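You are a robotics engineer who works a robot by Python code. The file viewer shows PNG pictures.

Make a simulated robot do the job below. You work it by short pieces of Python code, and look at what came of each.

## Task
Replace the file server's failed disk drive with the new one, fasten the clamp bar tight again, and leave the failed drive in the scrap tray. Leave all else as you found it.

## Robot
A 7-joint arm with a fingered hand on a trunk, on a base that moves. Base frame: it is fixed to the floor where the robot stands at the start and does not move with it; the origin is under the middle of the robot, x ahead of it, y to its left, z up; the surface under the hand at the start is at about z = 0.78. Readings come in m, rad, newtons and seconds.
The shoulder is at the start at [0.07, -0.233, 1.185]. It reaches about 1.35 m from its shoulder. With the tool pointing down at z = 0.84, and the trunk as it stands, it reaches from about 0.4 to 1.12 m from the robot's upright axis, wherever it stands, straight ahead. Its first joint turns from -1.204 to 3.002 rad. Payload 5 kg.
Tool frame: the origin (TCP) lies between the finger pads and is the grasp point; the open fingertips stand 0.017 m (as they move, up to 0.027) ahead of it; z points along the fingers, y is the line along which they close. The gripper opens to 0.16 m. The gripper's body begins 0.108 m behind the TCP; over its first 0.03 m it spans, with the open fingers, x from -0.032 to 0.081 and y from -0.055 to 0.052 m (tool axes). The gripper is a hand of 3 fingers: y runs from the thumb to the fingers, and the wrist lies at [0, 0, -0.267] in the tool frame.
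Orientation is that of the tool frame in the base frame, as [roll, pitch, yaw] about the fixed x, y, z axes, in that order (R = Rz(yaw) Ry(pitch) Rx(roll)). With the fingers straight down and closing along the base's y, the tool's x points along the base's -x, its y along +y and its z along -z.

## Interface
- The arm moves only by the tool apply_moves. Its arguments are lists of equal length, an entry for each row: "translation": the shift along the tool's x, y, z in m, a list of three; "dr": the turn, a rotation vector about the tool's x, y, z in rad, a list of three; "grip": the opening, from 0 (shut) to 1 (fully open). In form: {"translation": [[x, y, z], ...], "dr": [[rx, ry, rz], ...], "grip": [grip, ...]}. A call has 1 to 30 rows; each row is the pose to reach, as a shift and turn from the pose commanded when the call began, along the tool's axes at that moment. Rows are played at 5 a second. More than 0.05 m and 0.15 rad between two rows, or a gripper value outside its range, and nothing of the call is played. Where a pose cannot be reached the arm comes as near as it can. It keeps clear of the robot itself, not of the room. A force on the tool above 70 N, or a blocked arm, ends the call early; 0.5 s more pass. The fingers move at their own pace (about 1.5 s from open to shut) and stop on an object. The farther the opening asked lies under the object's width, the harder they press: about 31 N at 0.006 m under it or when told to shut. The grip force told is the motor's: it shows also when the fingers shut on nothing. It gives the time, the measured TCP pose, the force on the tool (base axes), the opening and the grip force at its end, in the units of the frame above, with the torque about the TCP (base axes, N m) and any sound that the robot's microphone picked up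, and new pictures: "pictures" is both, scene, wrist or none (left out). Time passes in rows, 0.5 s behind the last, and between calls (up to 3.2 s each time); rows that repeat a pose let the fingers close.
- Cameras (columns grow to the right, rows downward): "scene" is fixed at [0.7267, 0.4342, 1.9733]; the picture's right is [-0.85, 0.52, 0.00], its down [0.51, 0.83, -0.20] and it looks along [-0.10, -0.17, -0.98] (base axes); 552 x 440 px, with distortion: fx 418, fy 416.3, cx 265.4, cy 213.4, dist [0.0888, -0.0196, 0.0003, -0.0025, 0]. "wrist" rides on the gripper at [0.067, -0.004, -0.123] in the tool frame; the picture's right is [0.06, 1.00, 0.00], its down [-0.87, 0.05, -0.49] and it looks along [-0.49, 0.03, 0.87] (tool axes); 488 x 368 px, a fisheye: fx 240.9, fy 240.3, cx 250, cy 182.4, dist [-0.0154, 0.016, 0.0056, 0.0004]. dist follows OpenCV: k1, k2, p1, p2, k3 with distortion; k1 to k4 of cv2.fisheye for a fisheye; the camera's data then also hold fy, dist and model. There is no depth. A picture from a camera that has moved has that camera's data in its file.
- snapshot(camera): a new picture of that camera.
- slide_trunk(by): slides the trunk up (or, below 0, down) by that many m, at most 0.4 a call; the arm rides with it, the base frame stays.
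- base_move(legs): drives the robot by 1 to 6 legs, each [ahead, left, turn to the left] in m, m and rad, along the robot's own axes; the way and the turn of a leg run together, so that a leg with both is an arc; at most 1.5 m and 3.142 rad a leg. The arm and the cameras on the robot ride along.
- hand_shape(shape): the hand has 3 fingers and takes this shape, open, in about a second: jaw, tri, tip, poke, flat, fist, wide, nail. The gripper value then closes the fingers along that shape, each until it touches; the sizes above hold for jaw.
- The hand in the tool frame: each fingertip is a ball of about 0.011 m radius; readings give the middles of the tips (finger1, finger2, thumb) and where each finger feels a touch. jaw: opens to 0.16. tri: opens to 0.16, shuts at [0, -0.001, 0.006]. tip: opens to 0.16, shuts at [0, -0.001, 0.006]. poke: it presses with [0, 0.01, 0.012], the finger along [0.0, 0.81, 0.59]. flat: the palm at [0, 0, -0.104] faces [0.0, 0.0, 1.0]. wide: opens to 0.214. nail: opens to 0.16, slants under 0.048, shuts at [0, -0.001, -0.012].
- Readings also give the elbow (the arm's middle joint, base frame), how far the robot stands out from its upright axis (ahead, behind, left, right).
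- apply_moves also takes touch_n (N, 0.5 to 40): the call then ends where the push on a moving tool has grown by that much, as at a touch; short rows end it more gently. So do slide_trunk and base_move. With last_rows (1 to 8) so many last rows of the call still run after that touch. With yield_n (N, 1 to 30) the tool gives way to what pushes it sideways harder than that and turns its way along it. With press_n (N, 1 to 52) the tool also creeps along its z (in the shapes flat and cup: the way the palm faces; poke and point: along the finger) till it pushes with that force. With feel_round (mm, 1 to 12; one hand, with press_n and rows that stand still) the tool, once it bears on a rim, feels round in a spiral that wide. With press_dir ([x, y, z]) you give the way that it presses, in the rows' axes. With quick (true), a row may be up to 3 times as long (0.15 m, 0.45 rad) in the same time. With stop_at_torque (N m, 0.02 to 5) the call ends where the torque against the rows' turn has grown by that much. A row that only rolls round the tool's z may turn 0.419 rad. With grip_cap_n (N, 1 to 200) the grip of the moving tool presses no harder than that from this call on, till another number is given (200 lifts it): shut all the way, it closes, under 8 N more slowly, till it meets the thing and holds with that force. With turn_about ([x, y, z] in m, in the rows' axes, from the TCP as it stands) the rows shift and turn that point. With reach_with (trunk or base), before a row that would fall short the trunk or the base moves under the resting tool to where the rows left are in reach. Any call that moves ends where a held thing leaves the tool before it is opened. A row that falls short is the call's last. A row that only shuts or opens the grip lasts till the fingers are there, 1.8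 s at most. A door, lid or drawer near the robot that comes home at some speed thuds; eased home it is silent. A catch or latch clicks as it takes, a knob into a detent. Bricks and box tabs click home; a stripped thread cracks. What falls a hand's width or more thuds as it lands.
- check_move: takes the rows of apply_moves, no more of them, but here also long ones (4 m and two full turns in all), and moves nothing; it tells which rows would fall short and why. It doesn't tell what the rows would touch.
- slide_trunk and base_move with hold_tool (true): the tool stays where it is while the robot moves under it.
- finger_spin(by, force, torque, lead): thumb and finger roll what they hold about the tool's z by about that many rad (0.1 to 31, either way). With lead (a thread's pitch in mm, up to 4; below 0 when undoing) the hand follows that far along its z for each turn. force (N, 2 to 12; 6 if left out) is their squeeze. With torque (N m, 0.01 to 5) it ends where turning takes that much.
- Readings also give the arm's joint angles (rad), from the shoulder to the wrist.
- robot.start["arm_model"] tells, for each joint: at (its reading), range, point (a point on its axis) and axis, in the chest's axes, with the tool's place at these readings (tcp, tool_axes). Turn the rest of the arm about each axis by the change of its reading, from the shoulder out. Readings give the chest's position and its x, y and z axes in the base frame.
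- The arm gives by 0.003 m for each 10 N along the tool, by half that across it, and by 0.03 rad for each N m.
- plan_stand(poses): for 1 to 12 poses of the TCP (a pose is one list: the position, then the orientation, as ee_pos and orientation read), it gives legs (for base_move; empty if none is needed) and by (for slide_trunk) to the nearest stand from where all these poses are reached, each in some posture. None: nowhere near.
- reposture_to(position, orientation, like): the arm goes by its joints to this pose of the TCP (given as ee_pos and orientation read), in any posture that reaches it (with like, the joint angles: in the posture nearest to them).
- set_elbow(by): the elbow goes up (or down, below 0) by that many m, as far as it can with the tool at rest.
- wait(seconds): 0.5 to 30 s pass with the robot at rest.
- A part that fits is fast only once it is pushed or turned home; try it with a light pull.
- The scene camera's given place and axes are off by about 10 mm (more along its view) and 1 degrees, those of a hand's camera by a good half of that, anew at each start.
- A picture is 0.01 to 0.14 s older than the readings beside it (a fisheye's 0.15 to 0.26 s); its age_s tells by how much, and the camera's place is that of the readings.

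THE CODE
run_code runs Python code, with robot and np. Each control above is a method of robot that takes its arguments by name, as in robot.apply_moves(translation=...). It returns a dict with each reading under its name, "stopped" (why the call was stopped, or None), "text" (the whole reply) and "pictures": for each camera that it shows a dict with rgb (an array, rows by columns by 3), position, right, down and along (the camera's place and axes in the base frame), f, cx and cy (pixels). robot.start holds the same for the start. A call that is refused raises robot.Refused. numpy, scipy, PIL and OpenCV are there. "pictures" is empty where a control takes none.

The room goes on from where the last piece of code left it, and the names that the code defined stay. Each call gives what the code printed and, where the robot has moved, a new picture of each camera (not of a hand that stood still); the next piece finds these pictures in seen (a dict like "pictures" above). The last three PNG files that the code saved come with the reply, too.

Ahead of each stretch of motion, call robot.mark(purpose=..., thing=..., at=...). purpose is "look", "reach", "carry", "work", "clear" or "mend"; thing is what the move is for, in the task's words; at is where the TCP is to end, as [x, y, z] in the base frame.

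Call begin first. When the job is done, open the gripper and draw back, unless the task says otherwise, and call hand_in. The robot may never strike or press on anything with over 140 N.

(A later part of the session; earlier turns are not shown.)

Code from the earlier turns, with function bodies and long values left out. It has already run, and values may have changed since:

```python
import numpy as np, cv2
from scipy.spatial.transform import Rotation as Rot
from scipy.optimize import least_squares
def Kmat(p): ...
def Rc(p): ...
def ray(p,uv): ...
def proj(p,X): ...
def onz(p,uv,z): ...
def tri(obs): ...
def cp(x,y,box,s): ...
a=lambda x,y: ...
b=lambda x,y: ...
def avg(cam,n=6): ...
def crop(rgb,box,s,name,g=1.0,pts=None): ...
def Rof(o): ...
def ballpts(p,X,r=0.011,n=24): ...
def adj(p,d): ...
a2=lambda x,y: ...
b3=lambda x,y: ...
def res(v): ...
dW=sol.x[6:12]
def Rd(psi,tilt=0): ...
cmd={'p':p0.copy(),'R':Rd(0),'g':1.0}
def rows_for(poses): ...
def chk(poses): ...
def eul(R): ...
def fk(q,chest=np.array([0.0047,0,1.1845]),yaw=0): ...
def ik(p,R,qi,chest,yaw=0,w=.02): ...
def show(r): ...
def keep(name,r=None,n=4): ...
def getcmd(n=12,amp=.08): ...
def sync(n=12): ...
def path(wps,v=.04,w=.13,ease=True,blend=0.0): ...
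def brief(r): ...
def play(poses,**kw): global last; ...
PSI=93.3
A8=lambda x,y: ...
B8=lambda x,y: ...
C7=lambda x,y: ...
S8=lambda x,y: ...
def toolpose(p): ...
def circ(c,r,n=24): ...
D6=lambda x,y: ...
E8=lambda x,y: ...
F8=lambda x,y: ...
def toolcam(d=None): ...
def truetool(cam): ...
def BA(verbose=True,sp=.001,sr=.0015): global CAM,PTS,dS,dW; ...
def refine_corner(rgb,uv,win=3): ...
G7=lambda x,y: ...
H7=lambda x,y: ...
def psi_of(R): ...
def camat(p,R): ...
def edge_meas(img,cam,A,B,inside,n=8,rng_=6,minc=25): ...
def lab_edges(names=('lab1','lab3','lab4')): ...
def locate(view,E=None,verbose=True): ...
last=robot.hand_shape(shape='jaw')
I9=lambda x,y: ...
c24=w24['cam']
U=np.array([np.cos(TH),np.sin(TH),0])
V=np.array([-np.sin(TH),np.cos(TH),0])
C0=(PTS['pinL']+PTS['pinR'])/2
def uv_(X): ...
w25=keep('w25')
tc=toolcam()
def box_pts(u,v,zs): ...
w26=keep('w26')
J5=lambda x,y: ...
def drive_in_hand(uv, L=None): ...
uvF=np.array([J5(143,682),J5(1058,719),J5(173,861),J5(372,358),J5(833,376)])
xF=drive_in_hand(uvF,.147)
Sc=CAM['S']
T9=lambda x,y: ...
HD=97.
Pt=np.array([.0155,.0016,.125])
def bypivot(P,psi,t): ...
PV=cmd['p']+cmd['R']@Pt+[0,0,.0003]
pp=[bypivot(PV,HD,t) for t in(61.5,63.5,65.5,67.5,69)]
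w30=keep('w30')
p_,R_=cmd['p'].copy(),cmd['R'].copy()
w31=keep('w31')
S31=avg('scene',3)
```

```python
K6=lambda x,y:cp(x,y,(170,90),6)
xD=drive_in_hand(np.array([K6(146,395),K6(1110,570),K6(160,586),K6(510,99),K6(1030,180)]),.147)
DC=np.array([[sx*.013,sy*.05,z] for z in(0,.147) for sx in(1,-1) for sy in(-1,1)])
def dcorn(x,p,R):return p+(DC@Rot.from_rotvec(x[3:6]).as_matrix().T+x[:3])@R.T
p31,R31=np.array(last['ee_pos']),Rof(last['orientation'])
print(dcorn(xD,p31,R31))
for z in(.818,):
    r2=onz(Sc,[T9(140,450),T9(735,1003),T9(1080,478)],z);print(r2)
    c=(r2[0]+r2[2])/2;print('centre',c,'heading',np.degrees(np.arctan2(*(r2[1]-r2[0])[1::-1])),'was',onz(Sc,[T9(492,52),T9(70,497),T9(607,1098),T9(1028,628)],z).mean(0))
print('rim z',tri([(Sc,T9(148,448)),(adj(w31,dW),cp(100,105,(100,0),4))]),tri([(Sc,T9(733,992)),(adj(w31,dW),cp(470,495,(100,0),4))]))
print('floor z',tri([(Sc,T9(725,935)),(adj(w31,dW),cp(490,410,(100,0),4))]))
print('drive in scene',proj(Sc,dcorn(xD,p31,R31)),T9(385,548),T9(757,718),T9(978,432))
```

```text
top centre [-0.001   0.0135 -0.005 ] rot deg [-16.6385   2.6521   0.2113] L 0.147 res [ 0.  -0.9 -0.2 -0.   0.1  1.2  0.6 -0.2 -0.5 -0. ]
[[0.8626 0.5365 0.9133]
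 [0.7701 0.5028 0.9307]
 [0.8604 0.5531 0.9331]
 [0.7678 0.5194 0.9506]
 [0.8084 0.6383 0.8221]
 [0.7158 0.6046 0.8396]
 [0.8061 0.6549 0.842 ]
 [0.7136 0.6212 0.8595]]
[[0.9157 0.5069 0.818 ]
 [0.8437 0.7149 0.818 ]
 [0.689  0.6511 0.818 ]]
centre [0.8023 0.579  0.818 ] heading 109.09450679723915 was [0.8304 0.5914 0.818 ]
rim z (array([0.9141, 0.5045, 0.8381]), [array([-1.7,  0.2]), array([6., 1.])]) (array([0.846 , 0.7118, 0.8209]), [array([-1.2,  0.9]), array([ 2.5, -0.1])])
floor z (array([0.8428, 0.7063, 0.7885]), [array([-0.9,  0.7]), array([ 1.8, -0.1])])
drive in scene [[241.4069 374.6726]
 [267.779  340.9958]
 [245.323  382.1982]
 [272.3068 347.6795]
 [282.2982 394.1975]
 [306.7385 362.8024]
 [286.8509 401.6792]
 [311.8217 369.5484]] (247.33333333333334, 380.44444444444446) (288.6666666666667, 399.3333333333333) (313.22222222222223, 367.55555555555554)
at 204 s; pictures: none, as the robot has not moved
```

```python
e=onz(Sc,[T9(722,190),T9(1040,445),T9(290,640),T9(690,975)],.82)
print('headings',np.degrees(np.arctan2(*(e[1]-e[0])[1::-1])),np.degrees(np.arctan2(*(e[3]-e[2])[1::-1])))
H2=111.5;d2=np.array([np.cos(np.radians(H2)),np.sin(np.radians(H2)),0]);TC2=np.array([.8075,.583,0])
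Rdh=Rot.from_rotvec(xD[3:6]).as_matrix();Ph=xD[:3]+Rdh@np.array([.013,0,.147])
def hand_for(P,h,t,g=.75):
    R=Rd(h,-t)@Rdh.T;return (np.array(P)-R@Ph,R,g)
PV2=TC2+.073*d2
print('now',cmd['p']+cmd['R']@Ph)
for t,z in((56,.83),(66,.80),(68,.785)):
    p,R,g=hand_for(PV2+[0,0,z],H2,t)
    pts={'tcp':[0,0,0],'f1':[.015,.074,.0065],'f1joint':[.015,.085,-.02],'thumb':[0,-.072,.005],'knuckle':[0,-.1,-.06],'cam':[.081,-.03,-.108],'cam2':[.081,.03,-.108],'wrist':[0,0,-.267]}
    print(t,z,{k:(p+R@np.array(v)).round(3).tolist() for k,v in pts.items()})
    chk([(p,R,g)])
```

```text
headings 111.77819632651945 112.1124437986877
now [0.7611 0.6237 0.8354]
56 0.83 {'tcp': [0.836, 0.55, 0.922], 'f1': [0.766, 0.539, 0.894], 'f1joint': [0.756, 0.514, 0.905], 'thumb': [0.906, 0.564, 0.931], 'knuckle': [0.936, 0.511, 0.967], 'cam': [0.885, 0.421, 0.911], 'cam2': [0.826, 0.413, 0.902], 'wrist': [0.845, 0.318, 1.054]}
every row is in reach
fingertips at the last pose, as now bent (base frame): [[0.769, 0.538, 0.895], [0.764, 0.553, 0.92], [0.906, 0.564, 0.931]]
66 0.8 {'tcp': [0.841, 0.537, 0.871], 'f1': [0.77, 0.53, 0.846], 'f1joint': [0.761, 0.504, 0.854], 'thumb': [0.912, 0.549, 0.877], 'knuckle': [0.944, 0.491, 0.903], 'cam': [0.889, 0.412, 0.836], 'cam2': [0.83, 0.405, 0.829], 'wrist': [0.857, 0.287, 0.963]}
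every row is in reach
fingertips at the last pose, as now bent (base frame): [[0.773, 0.529, 0.846], [0.769, 0.54, 0.874], [0.912, 0.549, 0.877]]
68 0.785 {'tcp': [0.842, 0.534, 0.851], 'f1': [0.77, 0.528, 0.827], 'f1joint': [0.761, 0.502, 0.834], 'thumb': [0.913, 0.547, 0.857], 'knuckle': [0.945, 0.488, 0.88], 'cam': [0.889, 0.411, 0.812], 'cam2': [0.83, 0.404, 0.806], 'wrist': [0.859, 0.282, 0.935]}
every row is in reach
fingertips at the last pose, as now bent (base frame): [[0.773, 0.528, 0.827], [0.77, 0.537, 0.856], [0.913, 0.547, 0.857]]
at 204 s; pictures: scene, wrist
```

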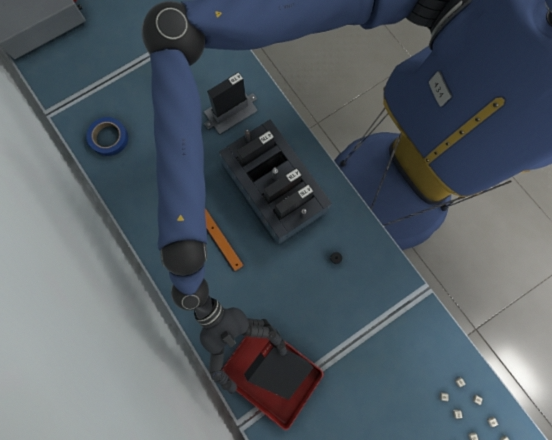

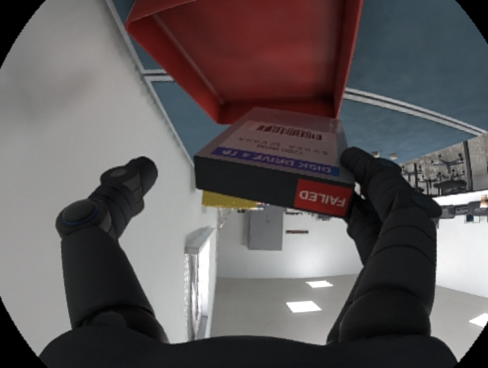

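```python
H3=108.;d3=np.array([np.cos(np.radians(H3)),np.sin(np.radians(H3)),0]);PV2=TC2+.073*d3
robot.mark(purpose='mend',thing='failed drive',at=hand_for(PV2+[0,0,.785],H3,64)[0].tolist())
pp=path([hand_for(PV2+[-.002,-.004,.83],H3+2,57),hand_for(PV2+[0,0,.803],H3,64)],v=.014,w=.05,blend=.6);print(len(pp))
play(pp)
assert last['stopped'] is None and last['force'][2]<-4
play([hand_for(PV2+[0,0,z],H3,64) for z in(.799,.795,.792,.789,.787,.785,.783,.781,.779,.777)],touch_n=3)
w32=keep('w32');w32['cp']=cmd['p'].copy()
print('pivot',cmd['p']+cmd['R']@Ph)
crop(w32['rgb'],(170,90,400,240),6,'b.png',.45)
crop(avg('scene',3)['rgb'],(205,320,335,440),9,'a.png',.6)
```

```text
9
t 206.7 stop None pos [0.8378, 0.5384, 0.8777] ori [-2.82, 1.16, -1.222] F [-0.2, -0.1, 0.1] M [0.02, 0.03, 0.01] gap 0.121 gf 0.1
  tips [[0.015, 0.0708, 0.0069], [-0.0151, 0.0709, 0.0072], [0.0, -0.0719, 0.0052]] q [1.494, 0.401, -1.803, 1.538, -0.185, 0.375, -0.379] elbow [0.5969, -0.143, 1.1373]
   {"joints allow a turn about the tool's z of": [4.014, -3.142]}
Traceback (most recent call last):
  File "code59", line 6, in <module>
    assert last['stopped'] is None and last['force'][2]<-4
           ^^^^^^^^^^^^^^^^^^^^^^^^^^^^^^^^^^^^^^^^^^^^^^^
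AssertionError
at 207 s; pictures: scene, wrist
```

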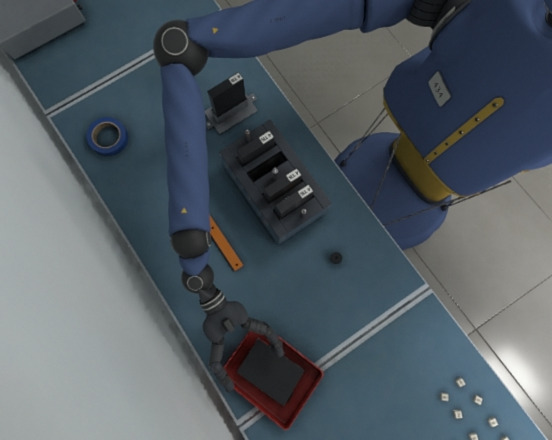

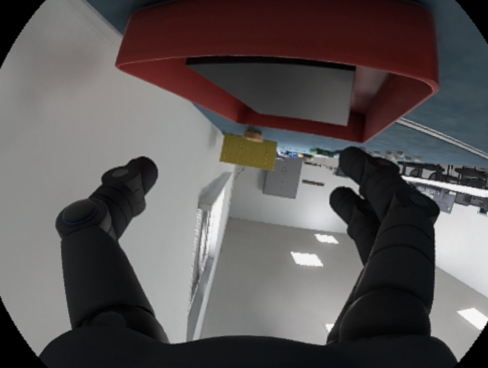

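```python
w32=keep('w32');w32['cp']=cmd['p'].copy();S32=avg('scene',4)
crop(w32['rgb'],(100,0,460,170),4,'b.png',.45)
crop(S32['rgb'],(205,320,335,440),9,'a.png',.6,proj(Sc,onz(Sc,[T9(492,52),T9(70,497),T9(607,1098),T9(1028,628)],.82)))
print(last['text'])
```

```text
w32 cam in tool [ 0.0659 -0.0032 -0.1257]
t: 206.7
ee_pos: [0.8378, 0.5384, 0.8777]
orientation: [-2.82, 1.16, -1.222]
force: [-0.2, -0.1, 0.1]
moment: [0.02, 0.03, 0.01]
finger_gap: 0.121
gripper_force: 0.1
shape: jaw
fingertips: [[0.015, 0.0708, 0.0069], [-0.0151, 0.0709, 0.0072], [0.0, -0.0719, 0.0052]]
joint angles: [1.494, 0.401, -1.803, 1.538, -0.185, 0.375, -0.379]
elbow: [0.5969, -0.143, 1.1373]
joints allow a turn about the tool's z of: [4.014, -3.142]
trunk travel left (down, up): [-0.58, 0.36]
robot x, y, heading: [0.0014, 0.2764, -0.003]
stands out: [0.934, 0.28, 0.288, 0.512]
chest position: [0.0072, 0.275, 1.1865]
chest axes: [[1.0, -0.0022, -0.0054], [0.0022, 1.0, 0.0026], [0.0054, -0.0026, 1.0]]
at 207 s; pictures: b.png, a.png
```

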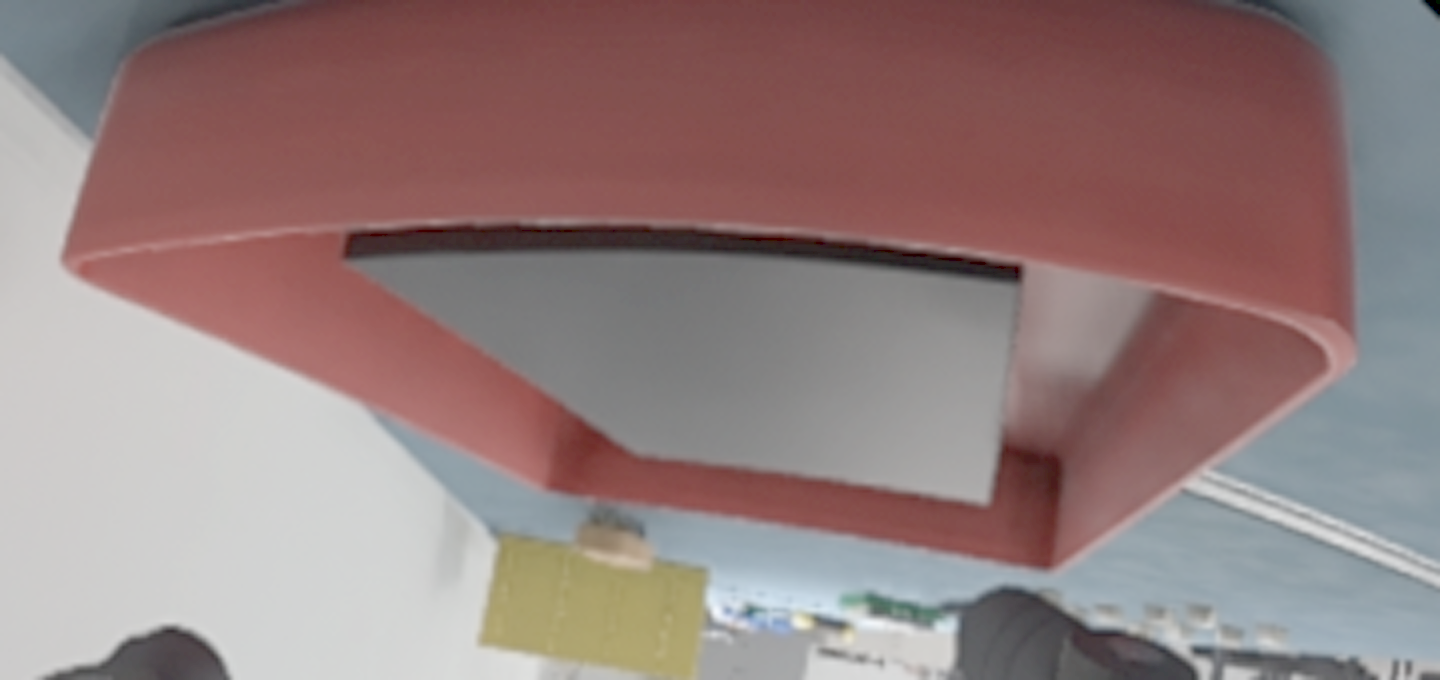

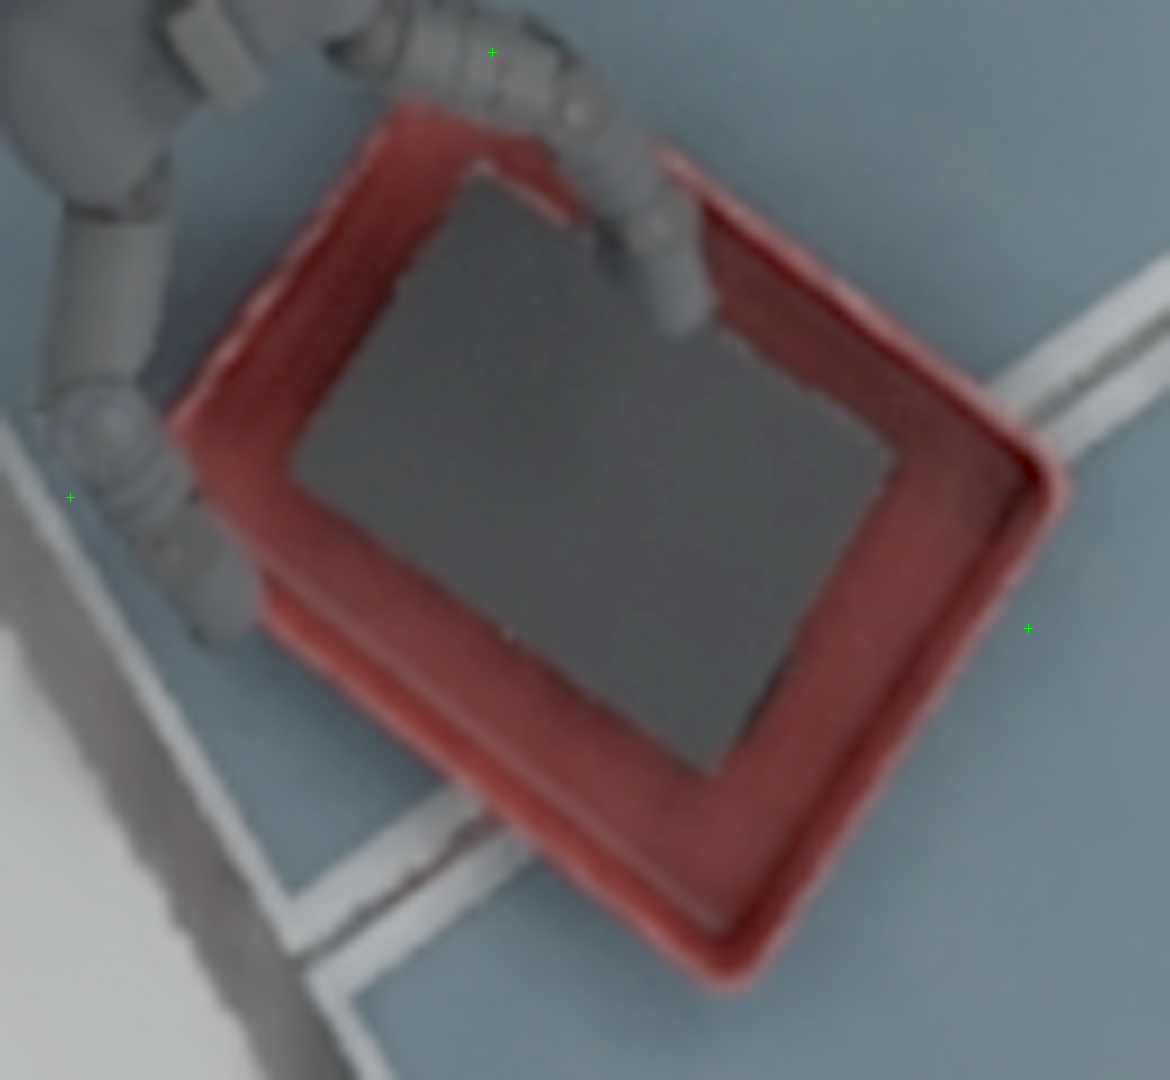

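```python
NEW=np.array([.5264,-.1247,.9177])
robot.mark(purpose='reach',thing='new drive',at=NEW.tolist())
pp=path([([.825,.52,.95],Rd(98,-52),.76),([.76,.34,1.04],Rd(95,-20),.76),([.66,.10,1.06],Rd(PSI),.77),([.535,-.11,1.03],Rd(PSI),.77),([.5264,-.1247,.99],Rd(PSI),.77)],v=.043,w=.12,blend=1.2)
pp+=[(np.array([.5264,-.1247,.988]),Rd(PSI),.77)]
print(len(pp));z=chk(pp);assert 'would fall short' not in z
play(pp)
w33=keep('w33');w33['cp']=cmd['p'].copy()
crop(w33['rgb'],(130,40,370,330),4,'b.png',.5)
```

```text
23
every row is in reach
fingertips at the last pose, as now bent (base frame): [[0.46, -0.145, 0.981], [0.457, -0.115, 0.981], [0.601, -0.122, 0.983]]
t 211.7 stop None pos [0.5285, -0.1263, 0.9872] ori [-3.139, -0.001, -1.506] F [-1.0, 0.5, -0.2] M [-0.01, 0.01, 0.01] gap 0.1229 gf 0.0
  tips [[0.0149, 0.0705, 0.0071], [-0.0147, 0.0718, 0.007], [-0.0005, -0.073, 0.0051]] q [2.571, 1.087, -2.402, 2.328, -1.367, 0.358, -0.545] elbow [0.2437, -0.4415, 1.413]
   {"joints allow a turn about the tool's z of": [3.491, -2.443]}
w33 cam in tool [ 0.0676 -0.0043 -0.1232]
at 212 s; pictures: scene, wrist, b.png
```

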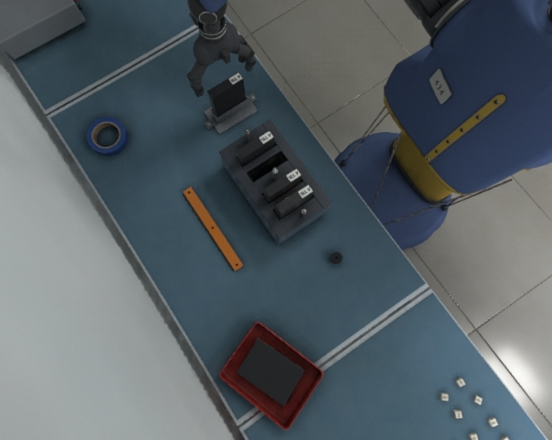

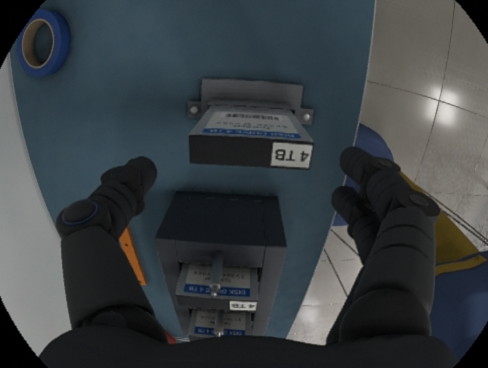

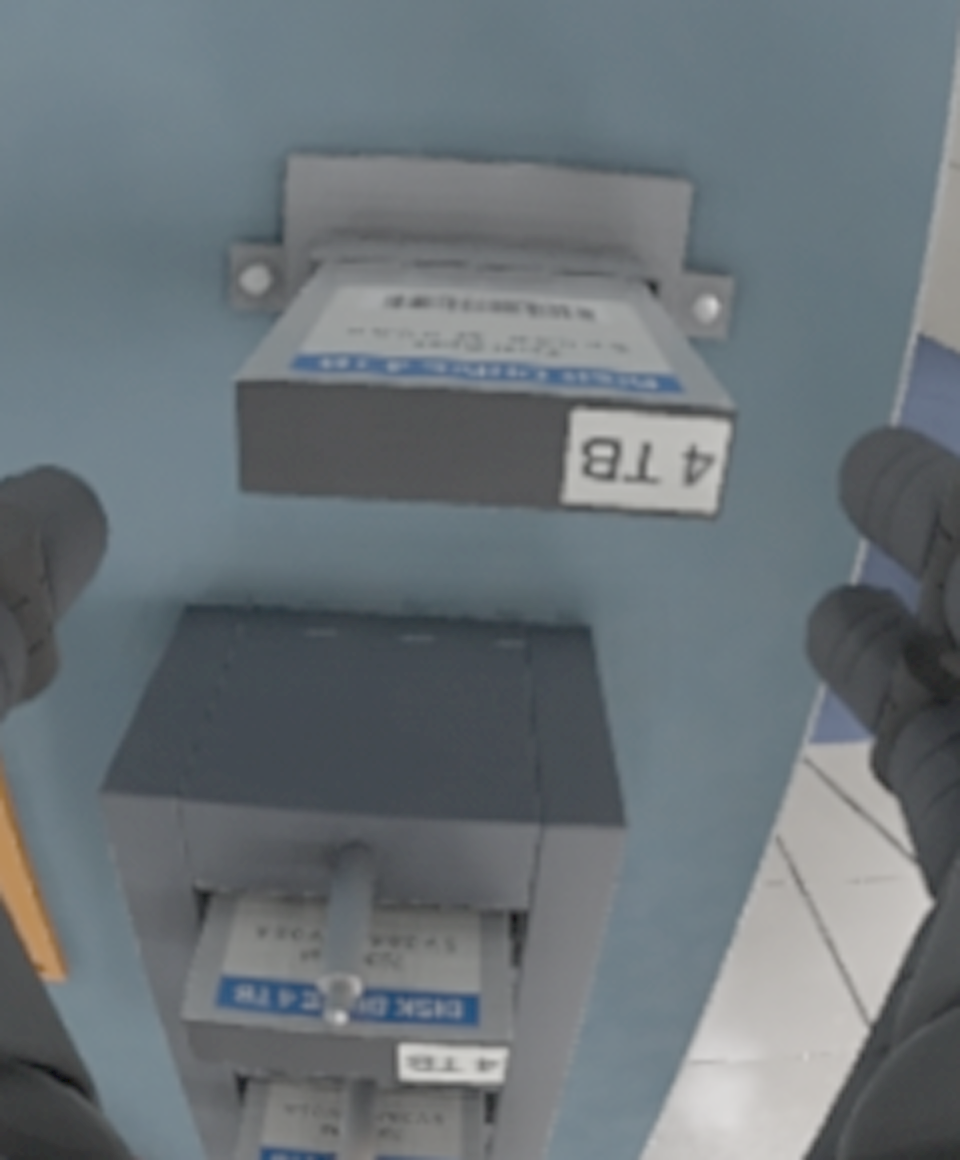

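```python
L4=lambda x,y:cp(x,y,(130,40),4)
Wc=adj(w33,dW)
uvN=[L4(236,381),L4(737,412),L4(719,519),L4(241,491)]
for z in(.939,.941,.943):
    c=onz(Wc,uvN,z);print(z,c.mean(0),np.linalg.norm(c-np.roll(c,1,0),axis=1),np.degrees(np.arctan2(*(c[0]+c[3]-c[1]-c[2])[1::-1])))
c=onz(c24,[I9(113,270),I9(1225,327),I9(1187,585),I9(120,523)],.9593);print('ref',np.linalg.norm(c-np.roll(c,1,0),axis=1),np.degrees(np.arctan2(*(c[0]+c[3]-c[1]-c[2])[1::-1])))
print('cam tool',toolpose(w33)[0],psi_of(toolpose(w33)[1]),'cmd',cmd['p'])
print('box nR',onz(Wc,L4(624,826),.906),PTS['box nR'],'pin',onz(Wc,L4(338,1018),.971),PTS['pinR'])
print('screws',onz(Wc,[L4(255,279),L4(707,307)],.788))
print('socket',onz(Wc,[L4(318,262),L4(640,281)],.83))
```

```text
0.939 [ 0.5259 -0.1271  0.939 ] [0.0242 0.1009 0.0242 0.101 ] 3.1722451522623505
0.941 [ 0.526  -0.1279  0.941 ] [0.024  0.0997 0.024  0.0998] 3.172245152262353
0.943 [ 0.5261 -0.1287  0.943 ] [0.0237 0.0986 0.0237 0.0987] 3.1722451522623456
ref [0.025  0.0998 0.0261 0.1008] 2.940894574149132
cam tool [ 0.5287 -0.1269  0.9874] 93.7622299149318 cmd [ 0.5264 -0.1247  0.988 ]
box nR [0.4666 0.0027 0.906 ] [0.4661 0.0075 0.9055] pin [0.5469 0.0232 0.971 ] [0.5488 0.0289 0.9703]
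screws [[ 0.6064 -0.1239  0.788 ]
 [ 0.4465 -0.1329  0.788 ]]
socket [[ 0.578  -0.1402  0.83  ]
 [ 0.4801 -0.1459  0.83  ]]
at 212 s; pictures: none, as the robot has not moved
```

```python
NEW=np.array([.5255,-.1255,.9177]);PN=93.0
play([(NEW+[0,0,dz],Rd(PN),g) for dz,g in((.056,.77),(.036,.76),(.019,.74),(.007,.73),(.0015,.72),(0,.72))])
w34=keep('w34');w34['cp']=cmd['p'].copy()
def model_uv(x):
    P=np.array([[.013,-.05,0],[.013,.05,0],[-.013,-.05,0],[.013,-.05,.147],[.013,.05,.147]])
    return proj(tc,P@Rot.from_rotvec(x[3:6]).as_matrix().T+x[:3])
crop(w34['rgb'],(130,40,370,270),5,'b.png',.5,uvF[:3])
```

```text
t 213.2 stop None pos [0.5285, -0.1268, 0.92] ori [-3.141, 0.002, -1.513] F [0.5, 0.1, -0.3] M [0.02, 0.03, -0.01] gap 0.111 gf 0.1
  tips [[0.0146, 0.0671, 0.0056], [-0.0149, 0.0673, 0.0055], [-0.001, -0.0703, 0.0049]] q [2.459, 1.101, -2.436, 2.339, -1.295, 0.229, -0.525] elbow [0.2641, -0.4463, 1.384]
   {"joints allow a turn about the tool's z of": [3.491, -2.443]}
w34 cam in tool [ 0.0667 -0.0035 -0.1223]
at 213 s; pictures: scene, wrist, b.png
```

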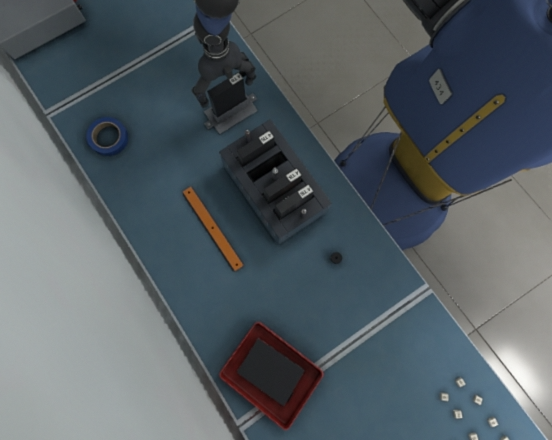

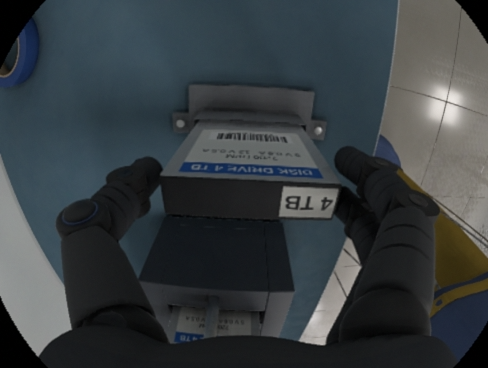

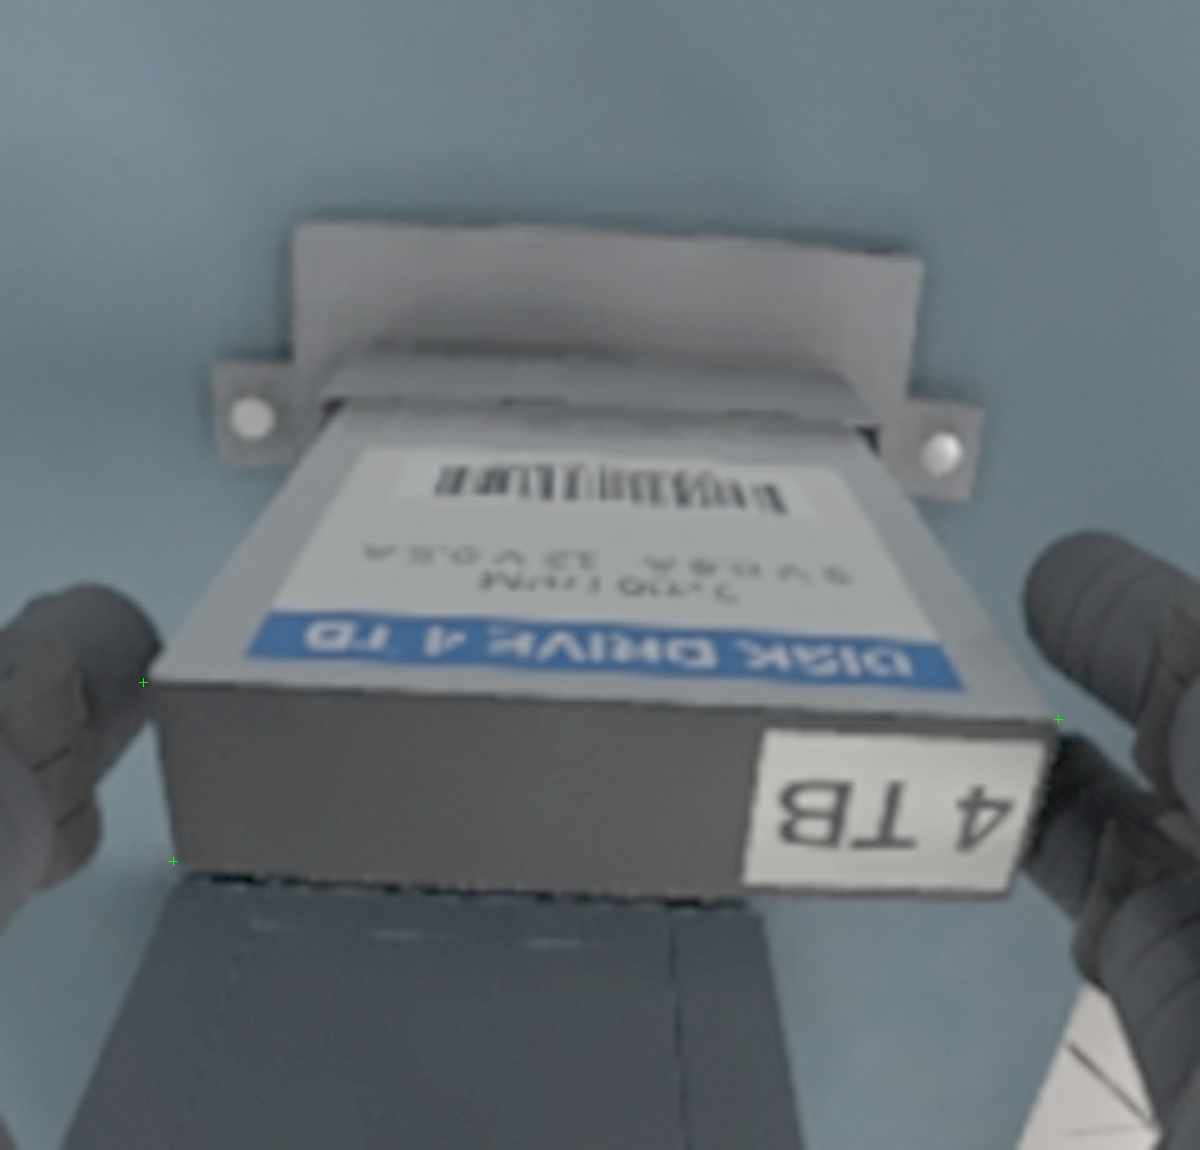

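```python
play([(NEW,Rd(PN),.5)]*4,grip_cap_n=24)
assert last['gripper_force']>18 and all(t is not None for t in last['touch'])
robot.mark(purpose='carry',thing='new drive',at=[.5445,.1196,.936])
play([(NEW+[0,0,dz],Rd(PN),.5) for dz in(.003,.008,.016,.026,.038,.052,.064,.07)])
w35=keep('w35');w35['cp']=cmd['p'].copy()
crop(w35['rgb'],(130,40,370,270),5,'b.png',.5,uvF)
```

```text
t 214.7 stop None pos [0.5288, -0.1267, 0.9185] ori [3.137, 0.001, -1.526] F [-1.6, 1.9, 1.4] M [-0.05, 0.15, -0.36] gap 0.0905 gf 24.6
  tips [[0.0155, 0.0598, 0.0059], [-0.0154, 0.0525, 0.0058], [-0.0004, -0.057, 0.0051]] q [2.457, 1.1, -2.436, 2.337, -1.295, 0.232, -0.515] elbow [0.2685, -0.4453, 1.3872]
   {'mean force': [-1.69, 0.78, 0.93], 'touch': [[0.015, 0.0526, 0.0055], [-0.0097, 0.0538, 0.0095], [0.0006, -0.0487, 0.0052]], "joints allow a turn about the tool's z of": [3.491, -2.443]}
t 216.6 stop None pos [0.5279, -0.1255, 0.988] ori [-3.138, 0.003, -1.515] F [-0.4, -0.7, -5.6] M [0.0, 0.0, 0.0] gap 0.0908 gf 23.7
  tips [[0.0155, 0.0598, 0.0059], [-0.0146, 0.0505, 0.0073], [0.0, -0.0576, 0.0055]] q [2.569, 1.093, -2.395, 2.328, -1.372, 0.36, -0.538] elbow [0.2432, -0.4454, 1.4128]
   {'touch': [[0.0148, 0.0525, 0.006], [-0.0103, 0.0525, 0.0113], [0.0008, -0.049, 0.0058]], "joints allow a turn about the tool's z of": [3.491, -2.443]}
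w35 cam in tool [ 0.0671 -0.0039 -0.1231]
at 217 s; pictures: scene, wrist, b.png
```

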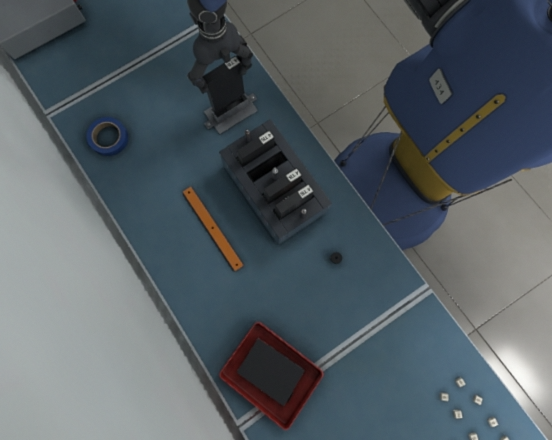

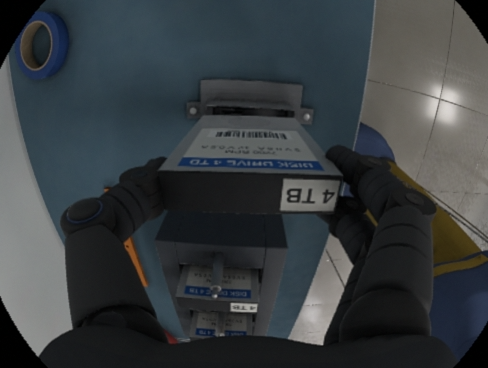

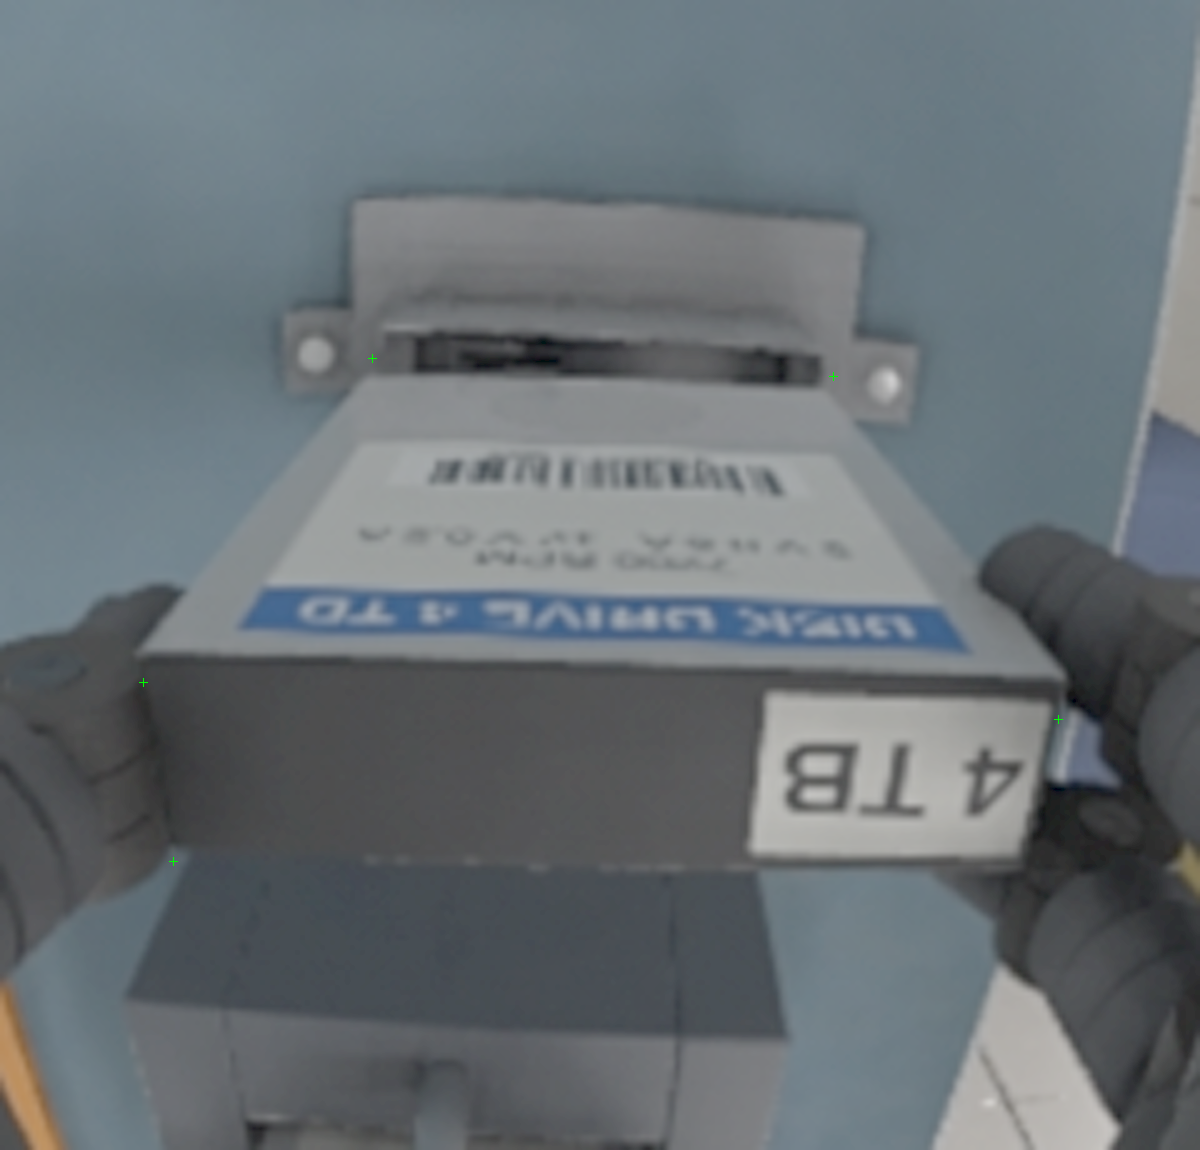

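```python
fF=np.array([J5(*u) for u in[(143,682),(1058,719),(372,358),(833,376),(238,658),(968,691),(268,609),(943,639),(362,437),(848,455),(432,487),(790,502)]])
fN=np.array([J5(*u) for u in[(138,654),(1067,677),(360,377),(827,389),(238,628),(973,654),(266,589),(942,607),(360,441),(840,456),(428,484),(785,497)]])
RF=Rot.from_rotvec(xF[3:6]).as_matrix()
d=ray(tc,fF);n=RF[:,0];o=tc['position'];t=((xF[:3]+.013*n-o)@n)/(d@n);FP=(o+d*t[:,None]-xF[:3])@RF
print(FP)
def fitN(f,FP=FP):
    s=least_squares(lambda x:(proj(tc,FP@Rot.from_rotvec(x[3:]).as_matrix().T+x[:3])-f).ravel(),xF[:6],x_scale=.001,loss='soft_l1',f_scale=.4)
    print('top',s.x[:3],'rot',np.degrees(s.x[3:]),'rms',np.sqrt(np.mean(s.fun**2)).round(2));return s.x
xN=fitN(fN)
def Tm(p,R):T=np.eye(4);T[:3,:3]=R;T[:3,3]=p;return T
Tx=lambda x:Tm(x[:3],Rot.from_rotvec(x[3:6]).as_matrix())
for v in(w25,w26):
    Tw=Tm(v['tp'],v['tR'])@Tx(xF);top=Tw[:3,3];bot=(Tw@[0,0,.147,1])[:3];print('failed top',uv_(top),top[2],'bottom',uv_(bot),'psi',psi_of(Tw[:3,:3]))
```

```text
[[ 0.013  -0.0496 -0.001 ]
 [ 0.013   0.0501 -0.0002]
 [ 0.013  -0.05    0.1443]
 [ 0.013   0.0505  0.1485]
 [ 0.013  -0.0403  0.0052]
 [ 0.013   0.0409  0.0052]
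 [ 0.013  -0.04    0.0178]
 [ 0.013   0.0412  0.0182]
 [ 0.013  -0.0412  0.0866]
 [ 0.013   0.0427  0.0898]
 [ 0.013  -0.0259  0.0621]
 [ 0.013   0.0285  0.0632]]
top [ 0.0038  0.0018 -0.0216] rot [ 0.5526 -1.6633 -0.8086] rms 0.4
failed top [[ -0.  -35.7]] 0.9585066108114069 bottom [[ -0.4 -38.4]] psi 93.04383537159535
failed top [[ -0.4 -35. ]] 0.9815355874026749 bottom [[ -0.5 -38.1]] psi 93.35739125617106
at 217 s; pictures: none, as the robot has not moved
```

```python
def unbias(x):
    y=x.copy();y[3:6]=x[3:6]-np.radians([-.2,.55,0]);return y
def hand_for_drive(x,topz,du=0,dv=0,psi=93.19):
    top=C0+(-.0002+du)*U+(-.0358+dv)*V;top[2]=topz
    T=Tm(top,Rd(psi))@np.linalg.inv(Tx(unbias(x)));return T[:3,3],T[:3,:3]
OFF=np.array([.0003,.0008,0])
pH,RH=hand_for_drive(xN,.921+.147);print(pH,RH[:,2],psi_of(RH))
pH=pH-OFF
pp=path([([.527,-.115,1.09],Rd(PN),.5),([.533,-.04,1.13],RH,.5),([pH[0],pH[1]-.015,1.13],RH,.5),([pH[0],pH[1],1.11],RH,.5),(pH,RH,.5)],v=.028,blend=.7)
pp+=[pp[-1]];print(len(pp));z=chk(pp);assert 'would fall short' not in z
for p,R,g in pp:
    b_=p+R@(Tx(unbias(xN))@[0,0,.147,1])[:3];print(uv_(b_)[0],round(b_[2],3),end=' | ')
play(pp)
w36=keep('w36');w36['cp']=cmd['p'].copy()
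crop(w36['rgb'],(130,40,370,270),5,'b.png',.5,fN)
```

```text
[0.545  0.1231 1.0462] [-0.0112 -0.0392 -0.9992] 92.39556765148376
18
every row is in reach
fingertips at the last pose, as now bent (base frame): [[0.487, 0.103, 1.042], [0.495, 0.134, 1.039], [0.604, 0.124, 1.041]]
[ -31.8 -276.6] 0.877 | [ -31.2 -273.9] 0.904 | [ -30.7 -271.1] 0.931 | [ -29.8 -266.4] 0.957 | [ -27.9 -251.2] 0.974 | [ -25.2 -229. ] 0.987 | [ -22.5 -206.8] 0.999 | [ -19.2 -182. ] 1.005 | [ -15.5 -155.2] 1.005 | [ -11.9 -128.4] 1.005 | [  -8.2 -101.6] 1.005 | [ -4.6 -74.8] 1.005 | [ -1.7 -50.9] 0.999 | [ -0.6 -38.4] 0.979 | [ -0.5 -36.6] 0.952 | [ -0.5 -36.6] 0.93 | [ -0.5 -36.6] 0.921 | [ -0.5 -36.6] 0.921 | t 220.8 stop None pos [0.5465, 0.1209, 1.0464] ori [3.129, -0.035, -1.526] F [-0.3, -0.5, -5.6] M [0.01, -0.01, -0.01] gap 0.0907 gf 24.7
  tips [[0.0155, 0.0598, 0.0059], [-0.0146, 0.0505, 0.0073], [0.0, -0.0576, 0.0055]] q [2.429, 0.611, -2.091, 2.309, -1.164, 0.524, -0.007] elbow [0.3976, -0.2553, 1.5414]
   {'touch': [[0.0151, 0.0519, 0.0062], [-0.0091, 0.0522, 0.0138], [-0.0004, -0.0491, 0.0051]], "joints allow a turn about the tool's z of": [2.967, -2.967]}
w36 cam in tool [ 0.0667 -0.0036 -0.1242]
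at 221 s; pictures: scene, wrist, b.png
```

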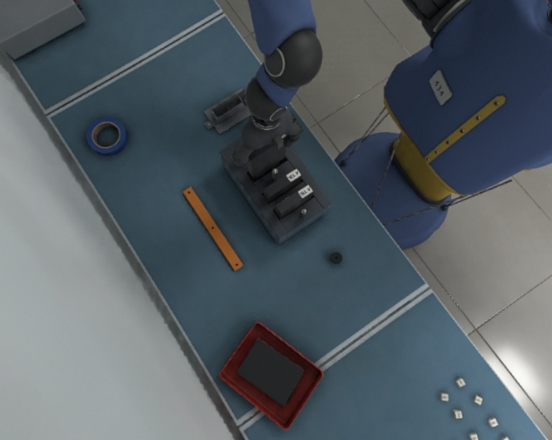

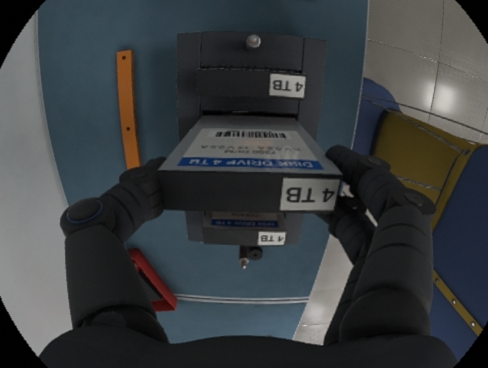

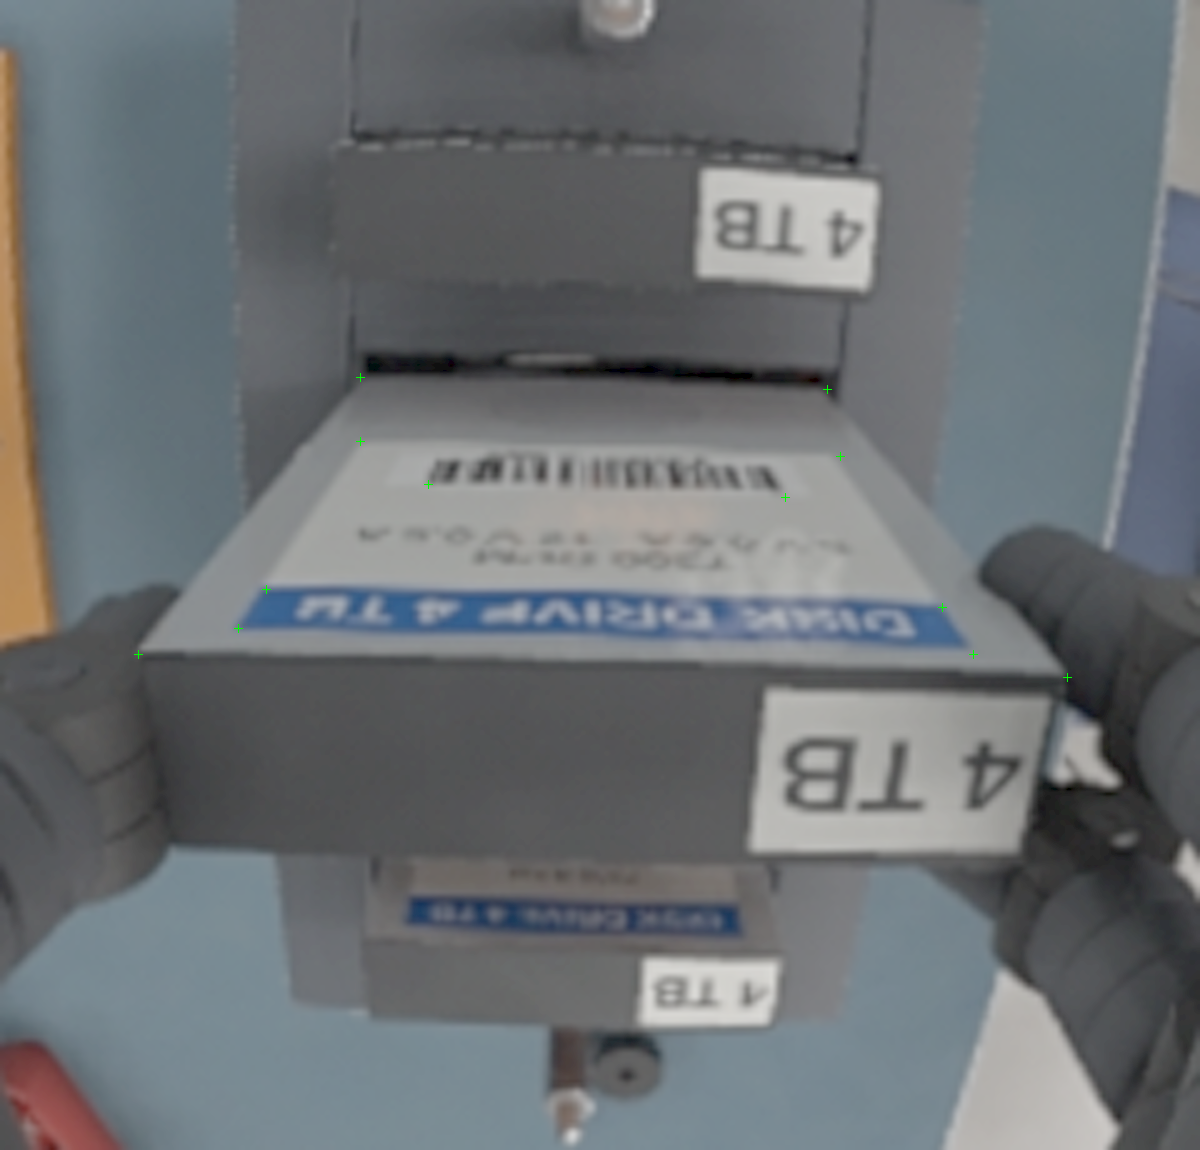

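```python
locate(w36,lab_edges(('lab1','lab4')));c=w36['cam']
fN2=fN+np.array([[0,0],[-.3,-.8],[0,0],[0,-.4],[0,0],[-.2,-.9],[0,0],[0,-.7],[0,0],[0,-.3],[0,0],[0,-.3]])
xN=fitN(fN2)
Tw=Tm(w36['tp'],w36['tR'])@Tx(unbias(xN));top=Tw[:3,3];bot=(Tw@[0,0,.147,1])[:3];print('top',uv_(top),'bottom',uv_(bot),bot[2],'psi',psi_of(Tw[:3,:3]))
print('bottom edge seen',uv_(onz(c,[J5(360,376),J5(827,387)],bot[2])))
print('mouth',uv_(onz(c,[J5(358,355),J5(840,371),J5(600,358)],.906)))
crop(w36['rgb'],(190,95,310,135),11,'b.png',.45)
```

```text
located [0.5455 0.1229 1.0472] n 48 rms 0.21 vs cam [-0.7  1.6 -0.4] vs ee [-1.   2.   0.8] vs cmd [0.8 0.5 1. ] psi 92.61 z axis [-0.01   -0.0353 -0.9993]
top [ 0.0039  0.0018 -0.0213] rot [ 0.4763 -1.6629 -1.1437] rms 0.41
top [[  0.3 -36.3]] bottom [[  0.3 -35.7]] 0.9216850743566384 psi 93.7388805875672
bottom edge seen [[ 51.5 -49.6]
 [-51.3 -51. ]]
mouth [[ 54.7 -51.6]
 [-57.4 -52.1]
 [ -1.3 -51.9]]
at 221 s; pictures: b.png
```

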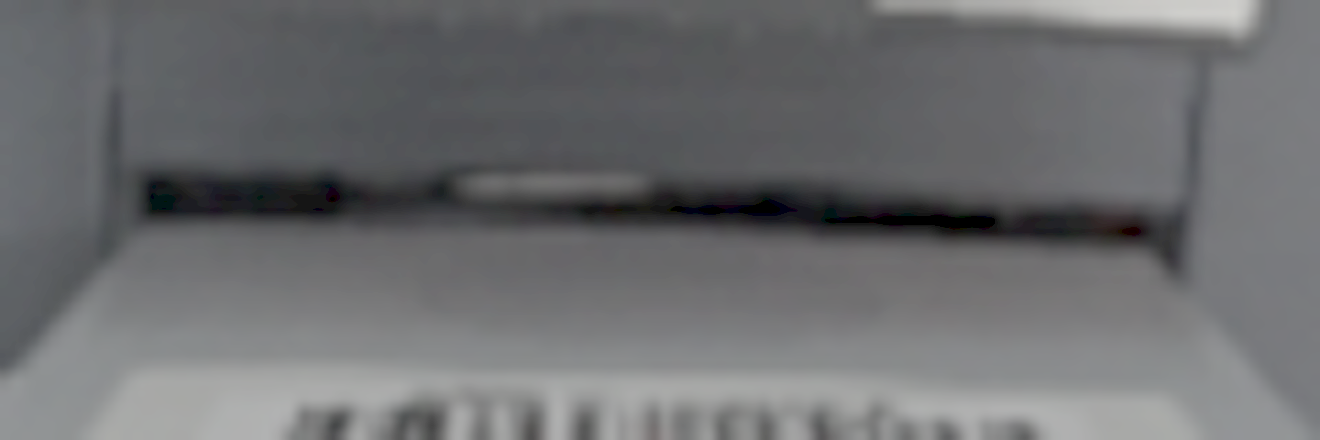

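```python
RI=Rot.from_euler('z',-.6,degrees=True).as_matrix()@RH;pI=pH+.0007*V-.0002*U
z0=pH[2]
play([(pI+[0,0,-dz],RI,.5) for dz in(.004,.009,.014,.019,.024,.029,.034,.039,.044,.049,.054,.059,.064,.069,.074,.079,.084,.089,.092,.093,.093)],touch_n=8)
w37=keep('w37');w37['cp']=cmd['p'].copy();locate(w37,lab_edges(('lab1','lab4')))
crop(w37['rgb'],(130,40,370,270),5,'b.png',.5,fN2)
```

```text
t 225.2 stop None pos [0.5469, 0.1231, 0.954] ori [3.124, -0.042, -1.533] F [-0.9, -0.5, -5.4] M [0.01, 0.01, -0.01] gap 0.0907 gf 23.9
  tips [[0.0155, 0.0598, 0.0059], [-0.0146, 0.0505, 0.0073], [0.0, -0.0576, 0.0055]] q [2.295, 0.581, -2.152, 2.34, -1.107, 0.346, 0.045] elbow [0.4475, -0.2373, 1.4959]
   {'touch': [[0.0151, 0.052, 0.0061], [-0.0098, 0.0522, 0.0147], [-0.0006, -0.0498, 0.0044]], "joints allow a turn about the tool's z of": [2.967, -2.967]}
cmd [0.546  0.1221 0.9536] dp [ 1.6102 -0.8979  0.4011] dR deg [ 0.0031 -0.1568  0.2244] fit 0.00036 meas-cmd [0.8712 0.9664 0.386 ]
w37 cam in tool [ 0.0665 -0.0021 -0.1233]
located [0.5458 0.1238 0.9551] n 48 rms 0.3 vs cam [0.6 0.  0.7] vs ee [-1.1  0.7  1.1] vs cmd [-0.2  1.7  1.5] psi 92.13 z axis [-0.0148 -0.0405 -0.9991]
at 225 s; pictures: scene, wrist, b.png
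```

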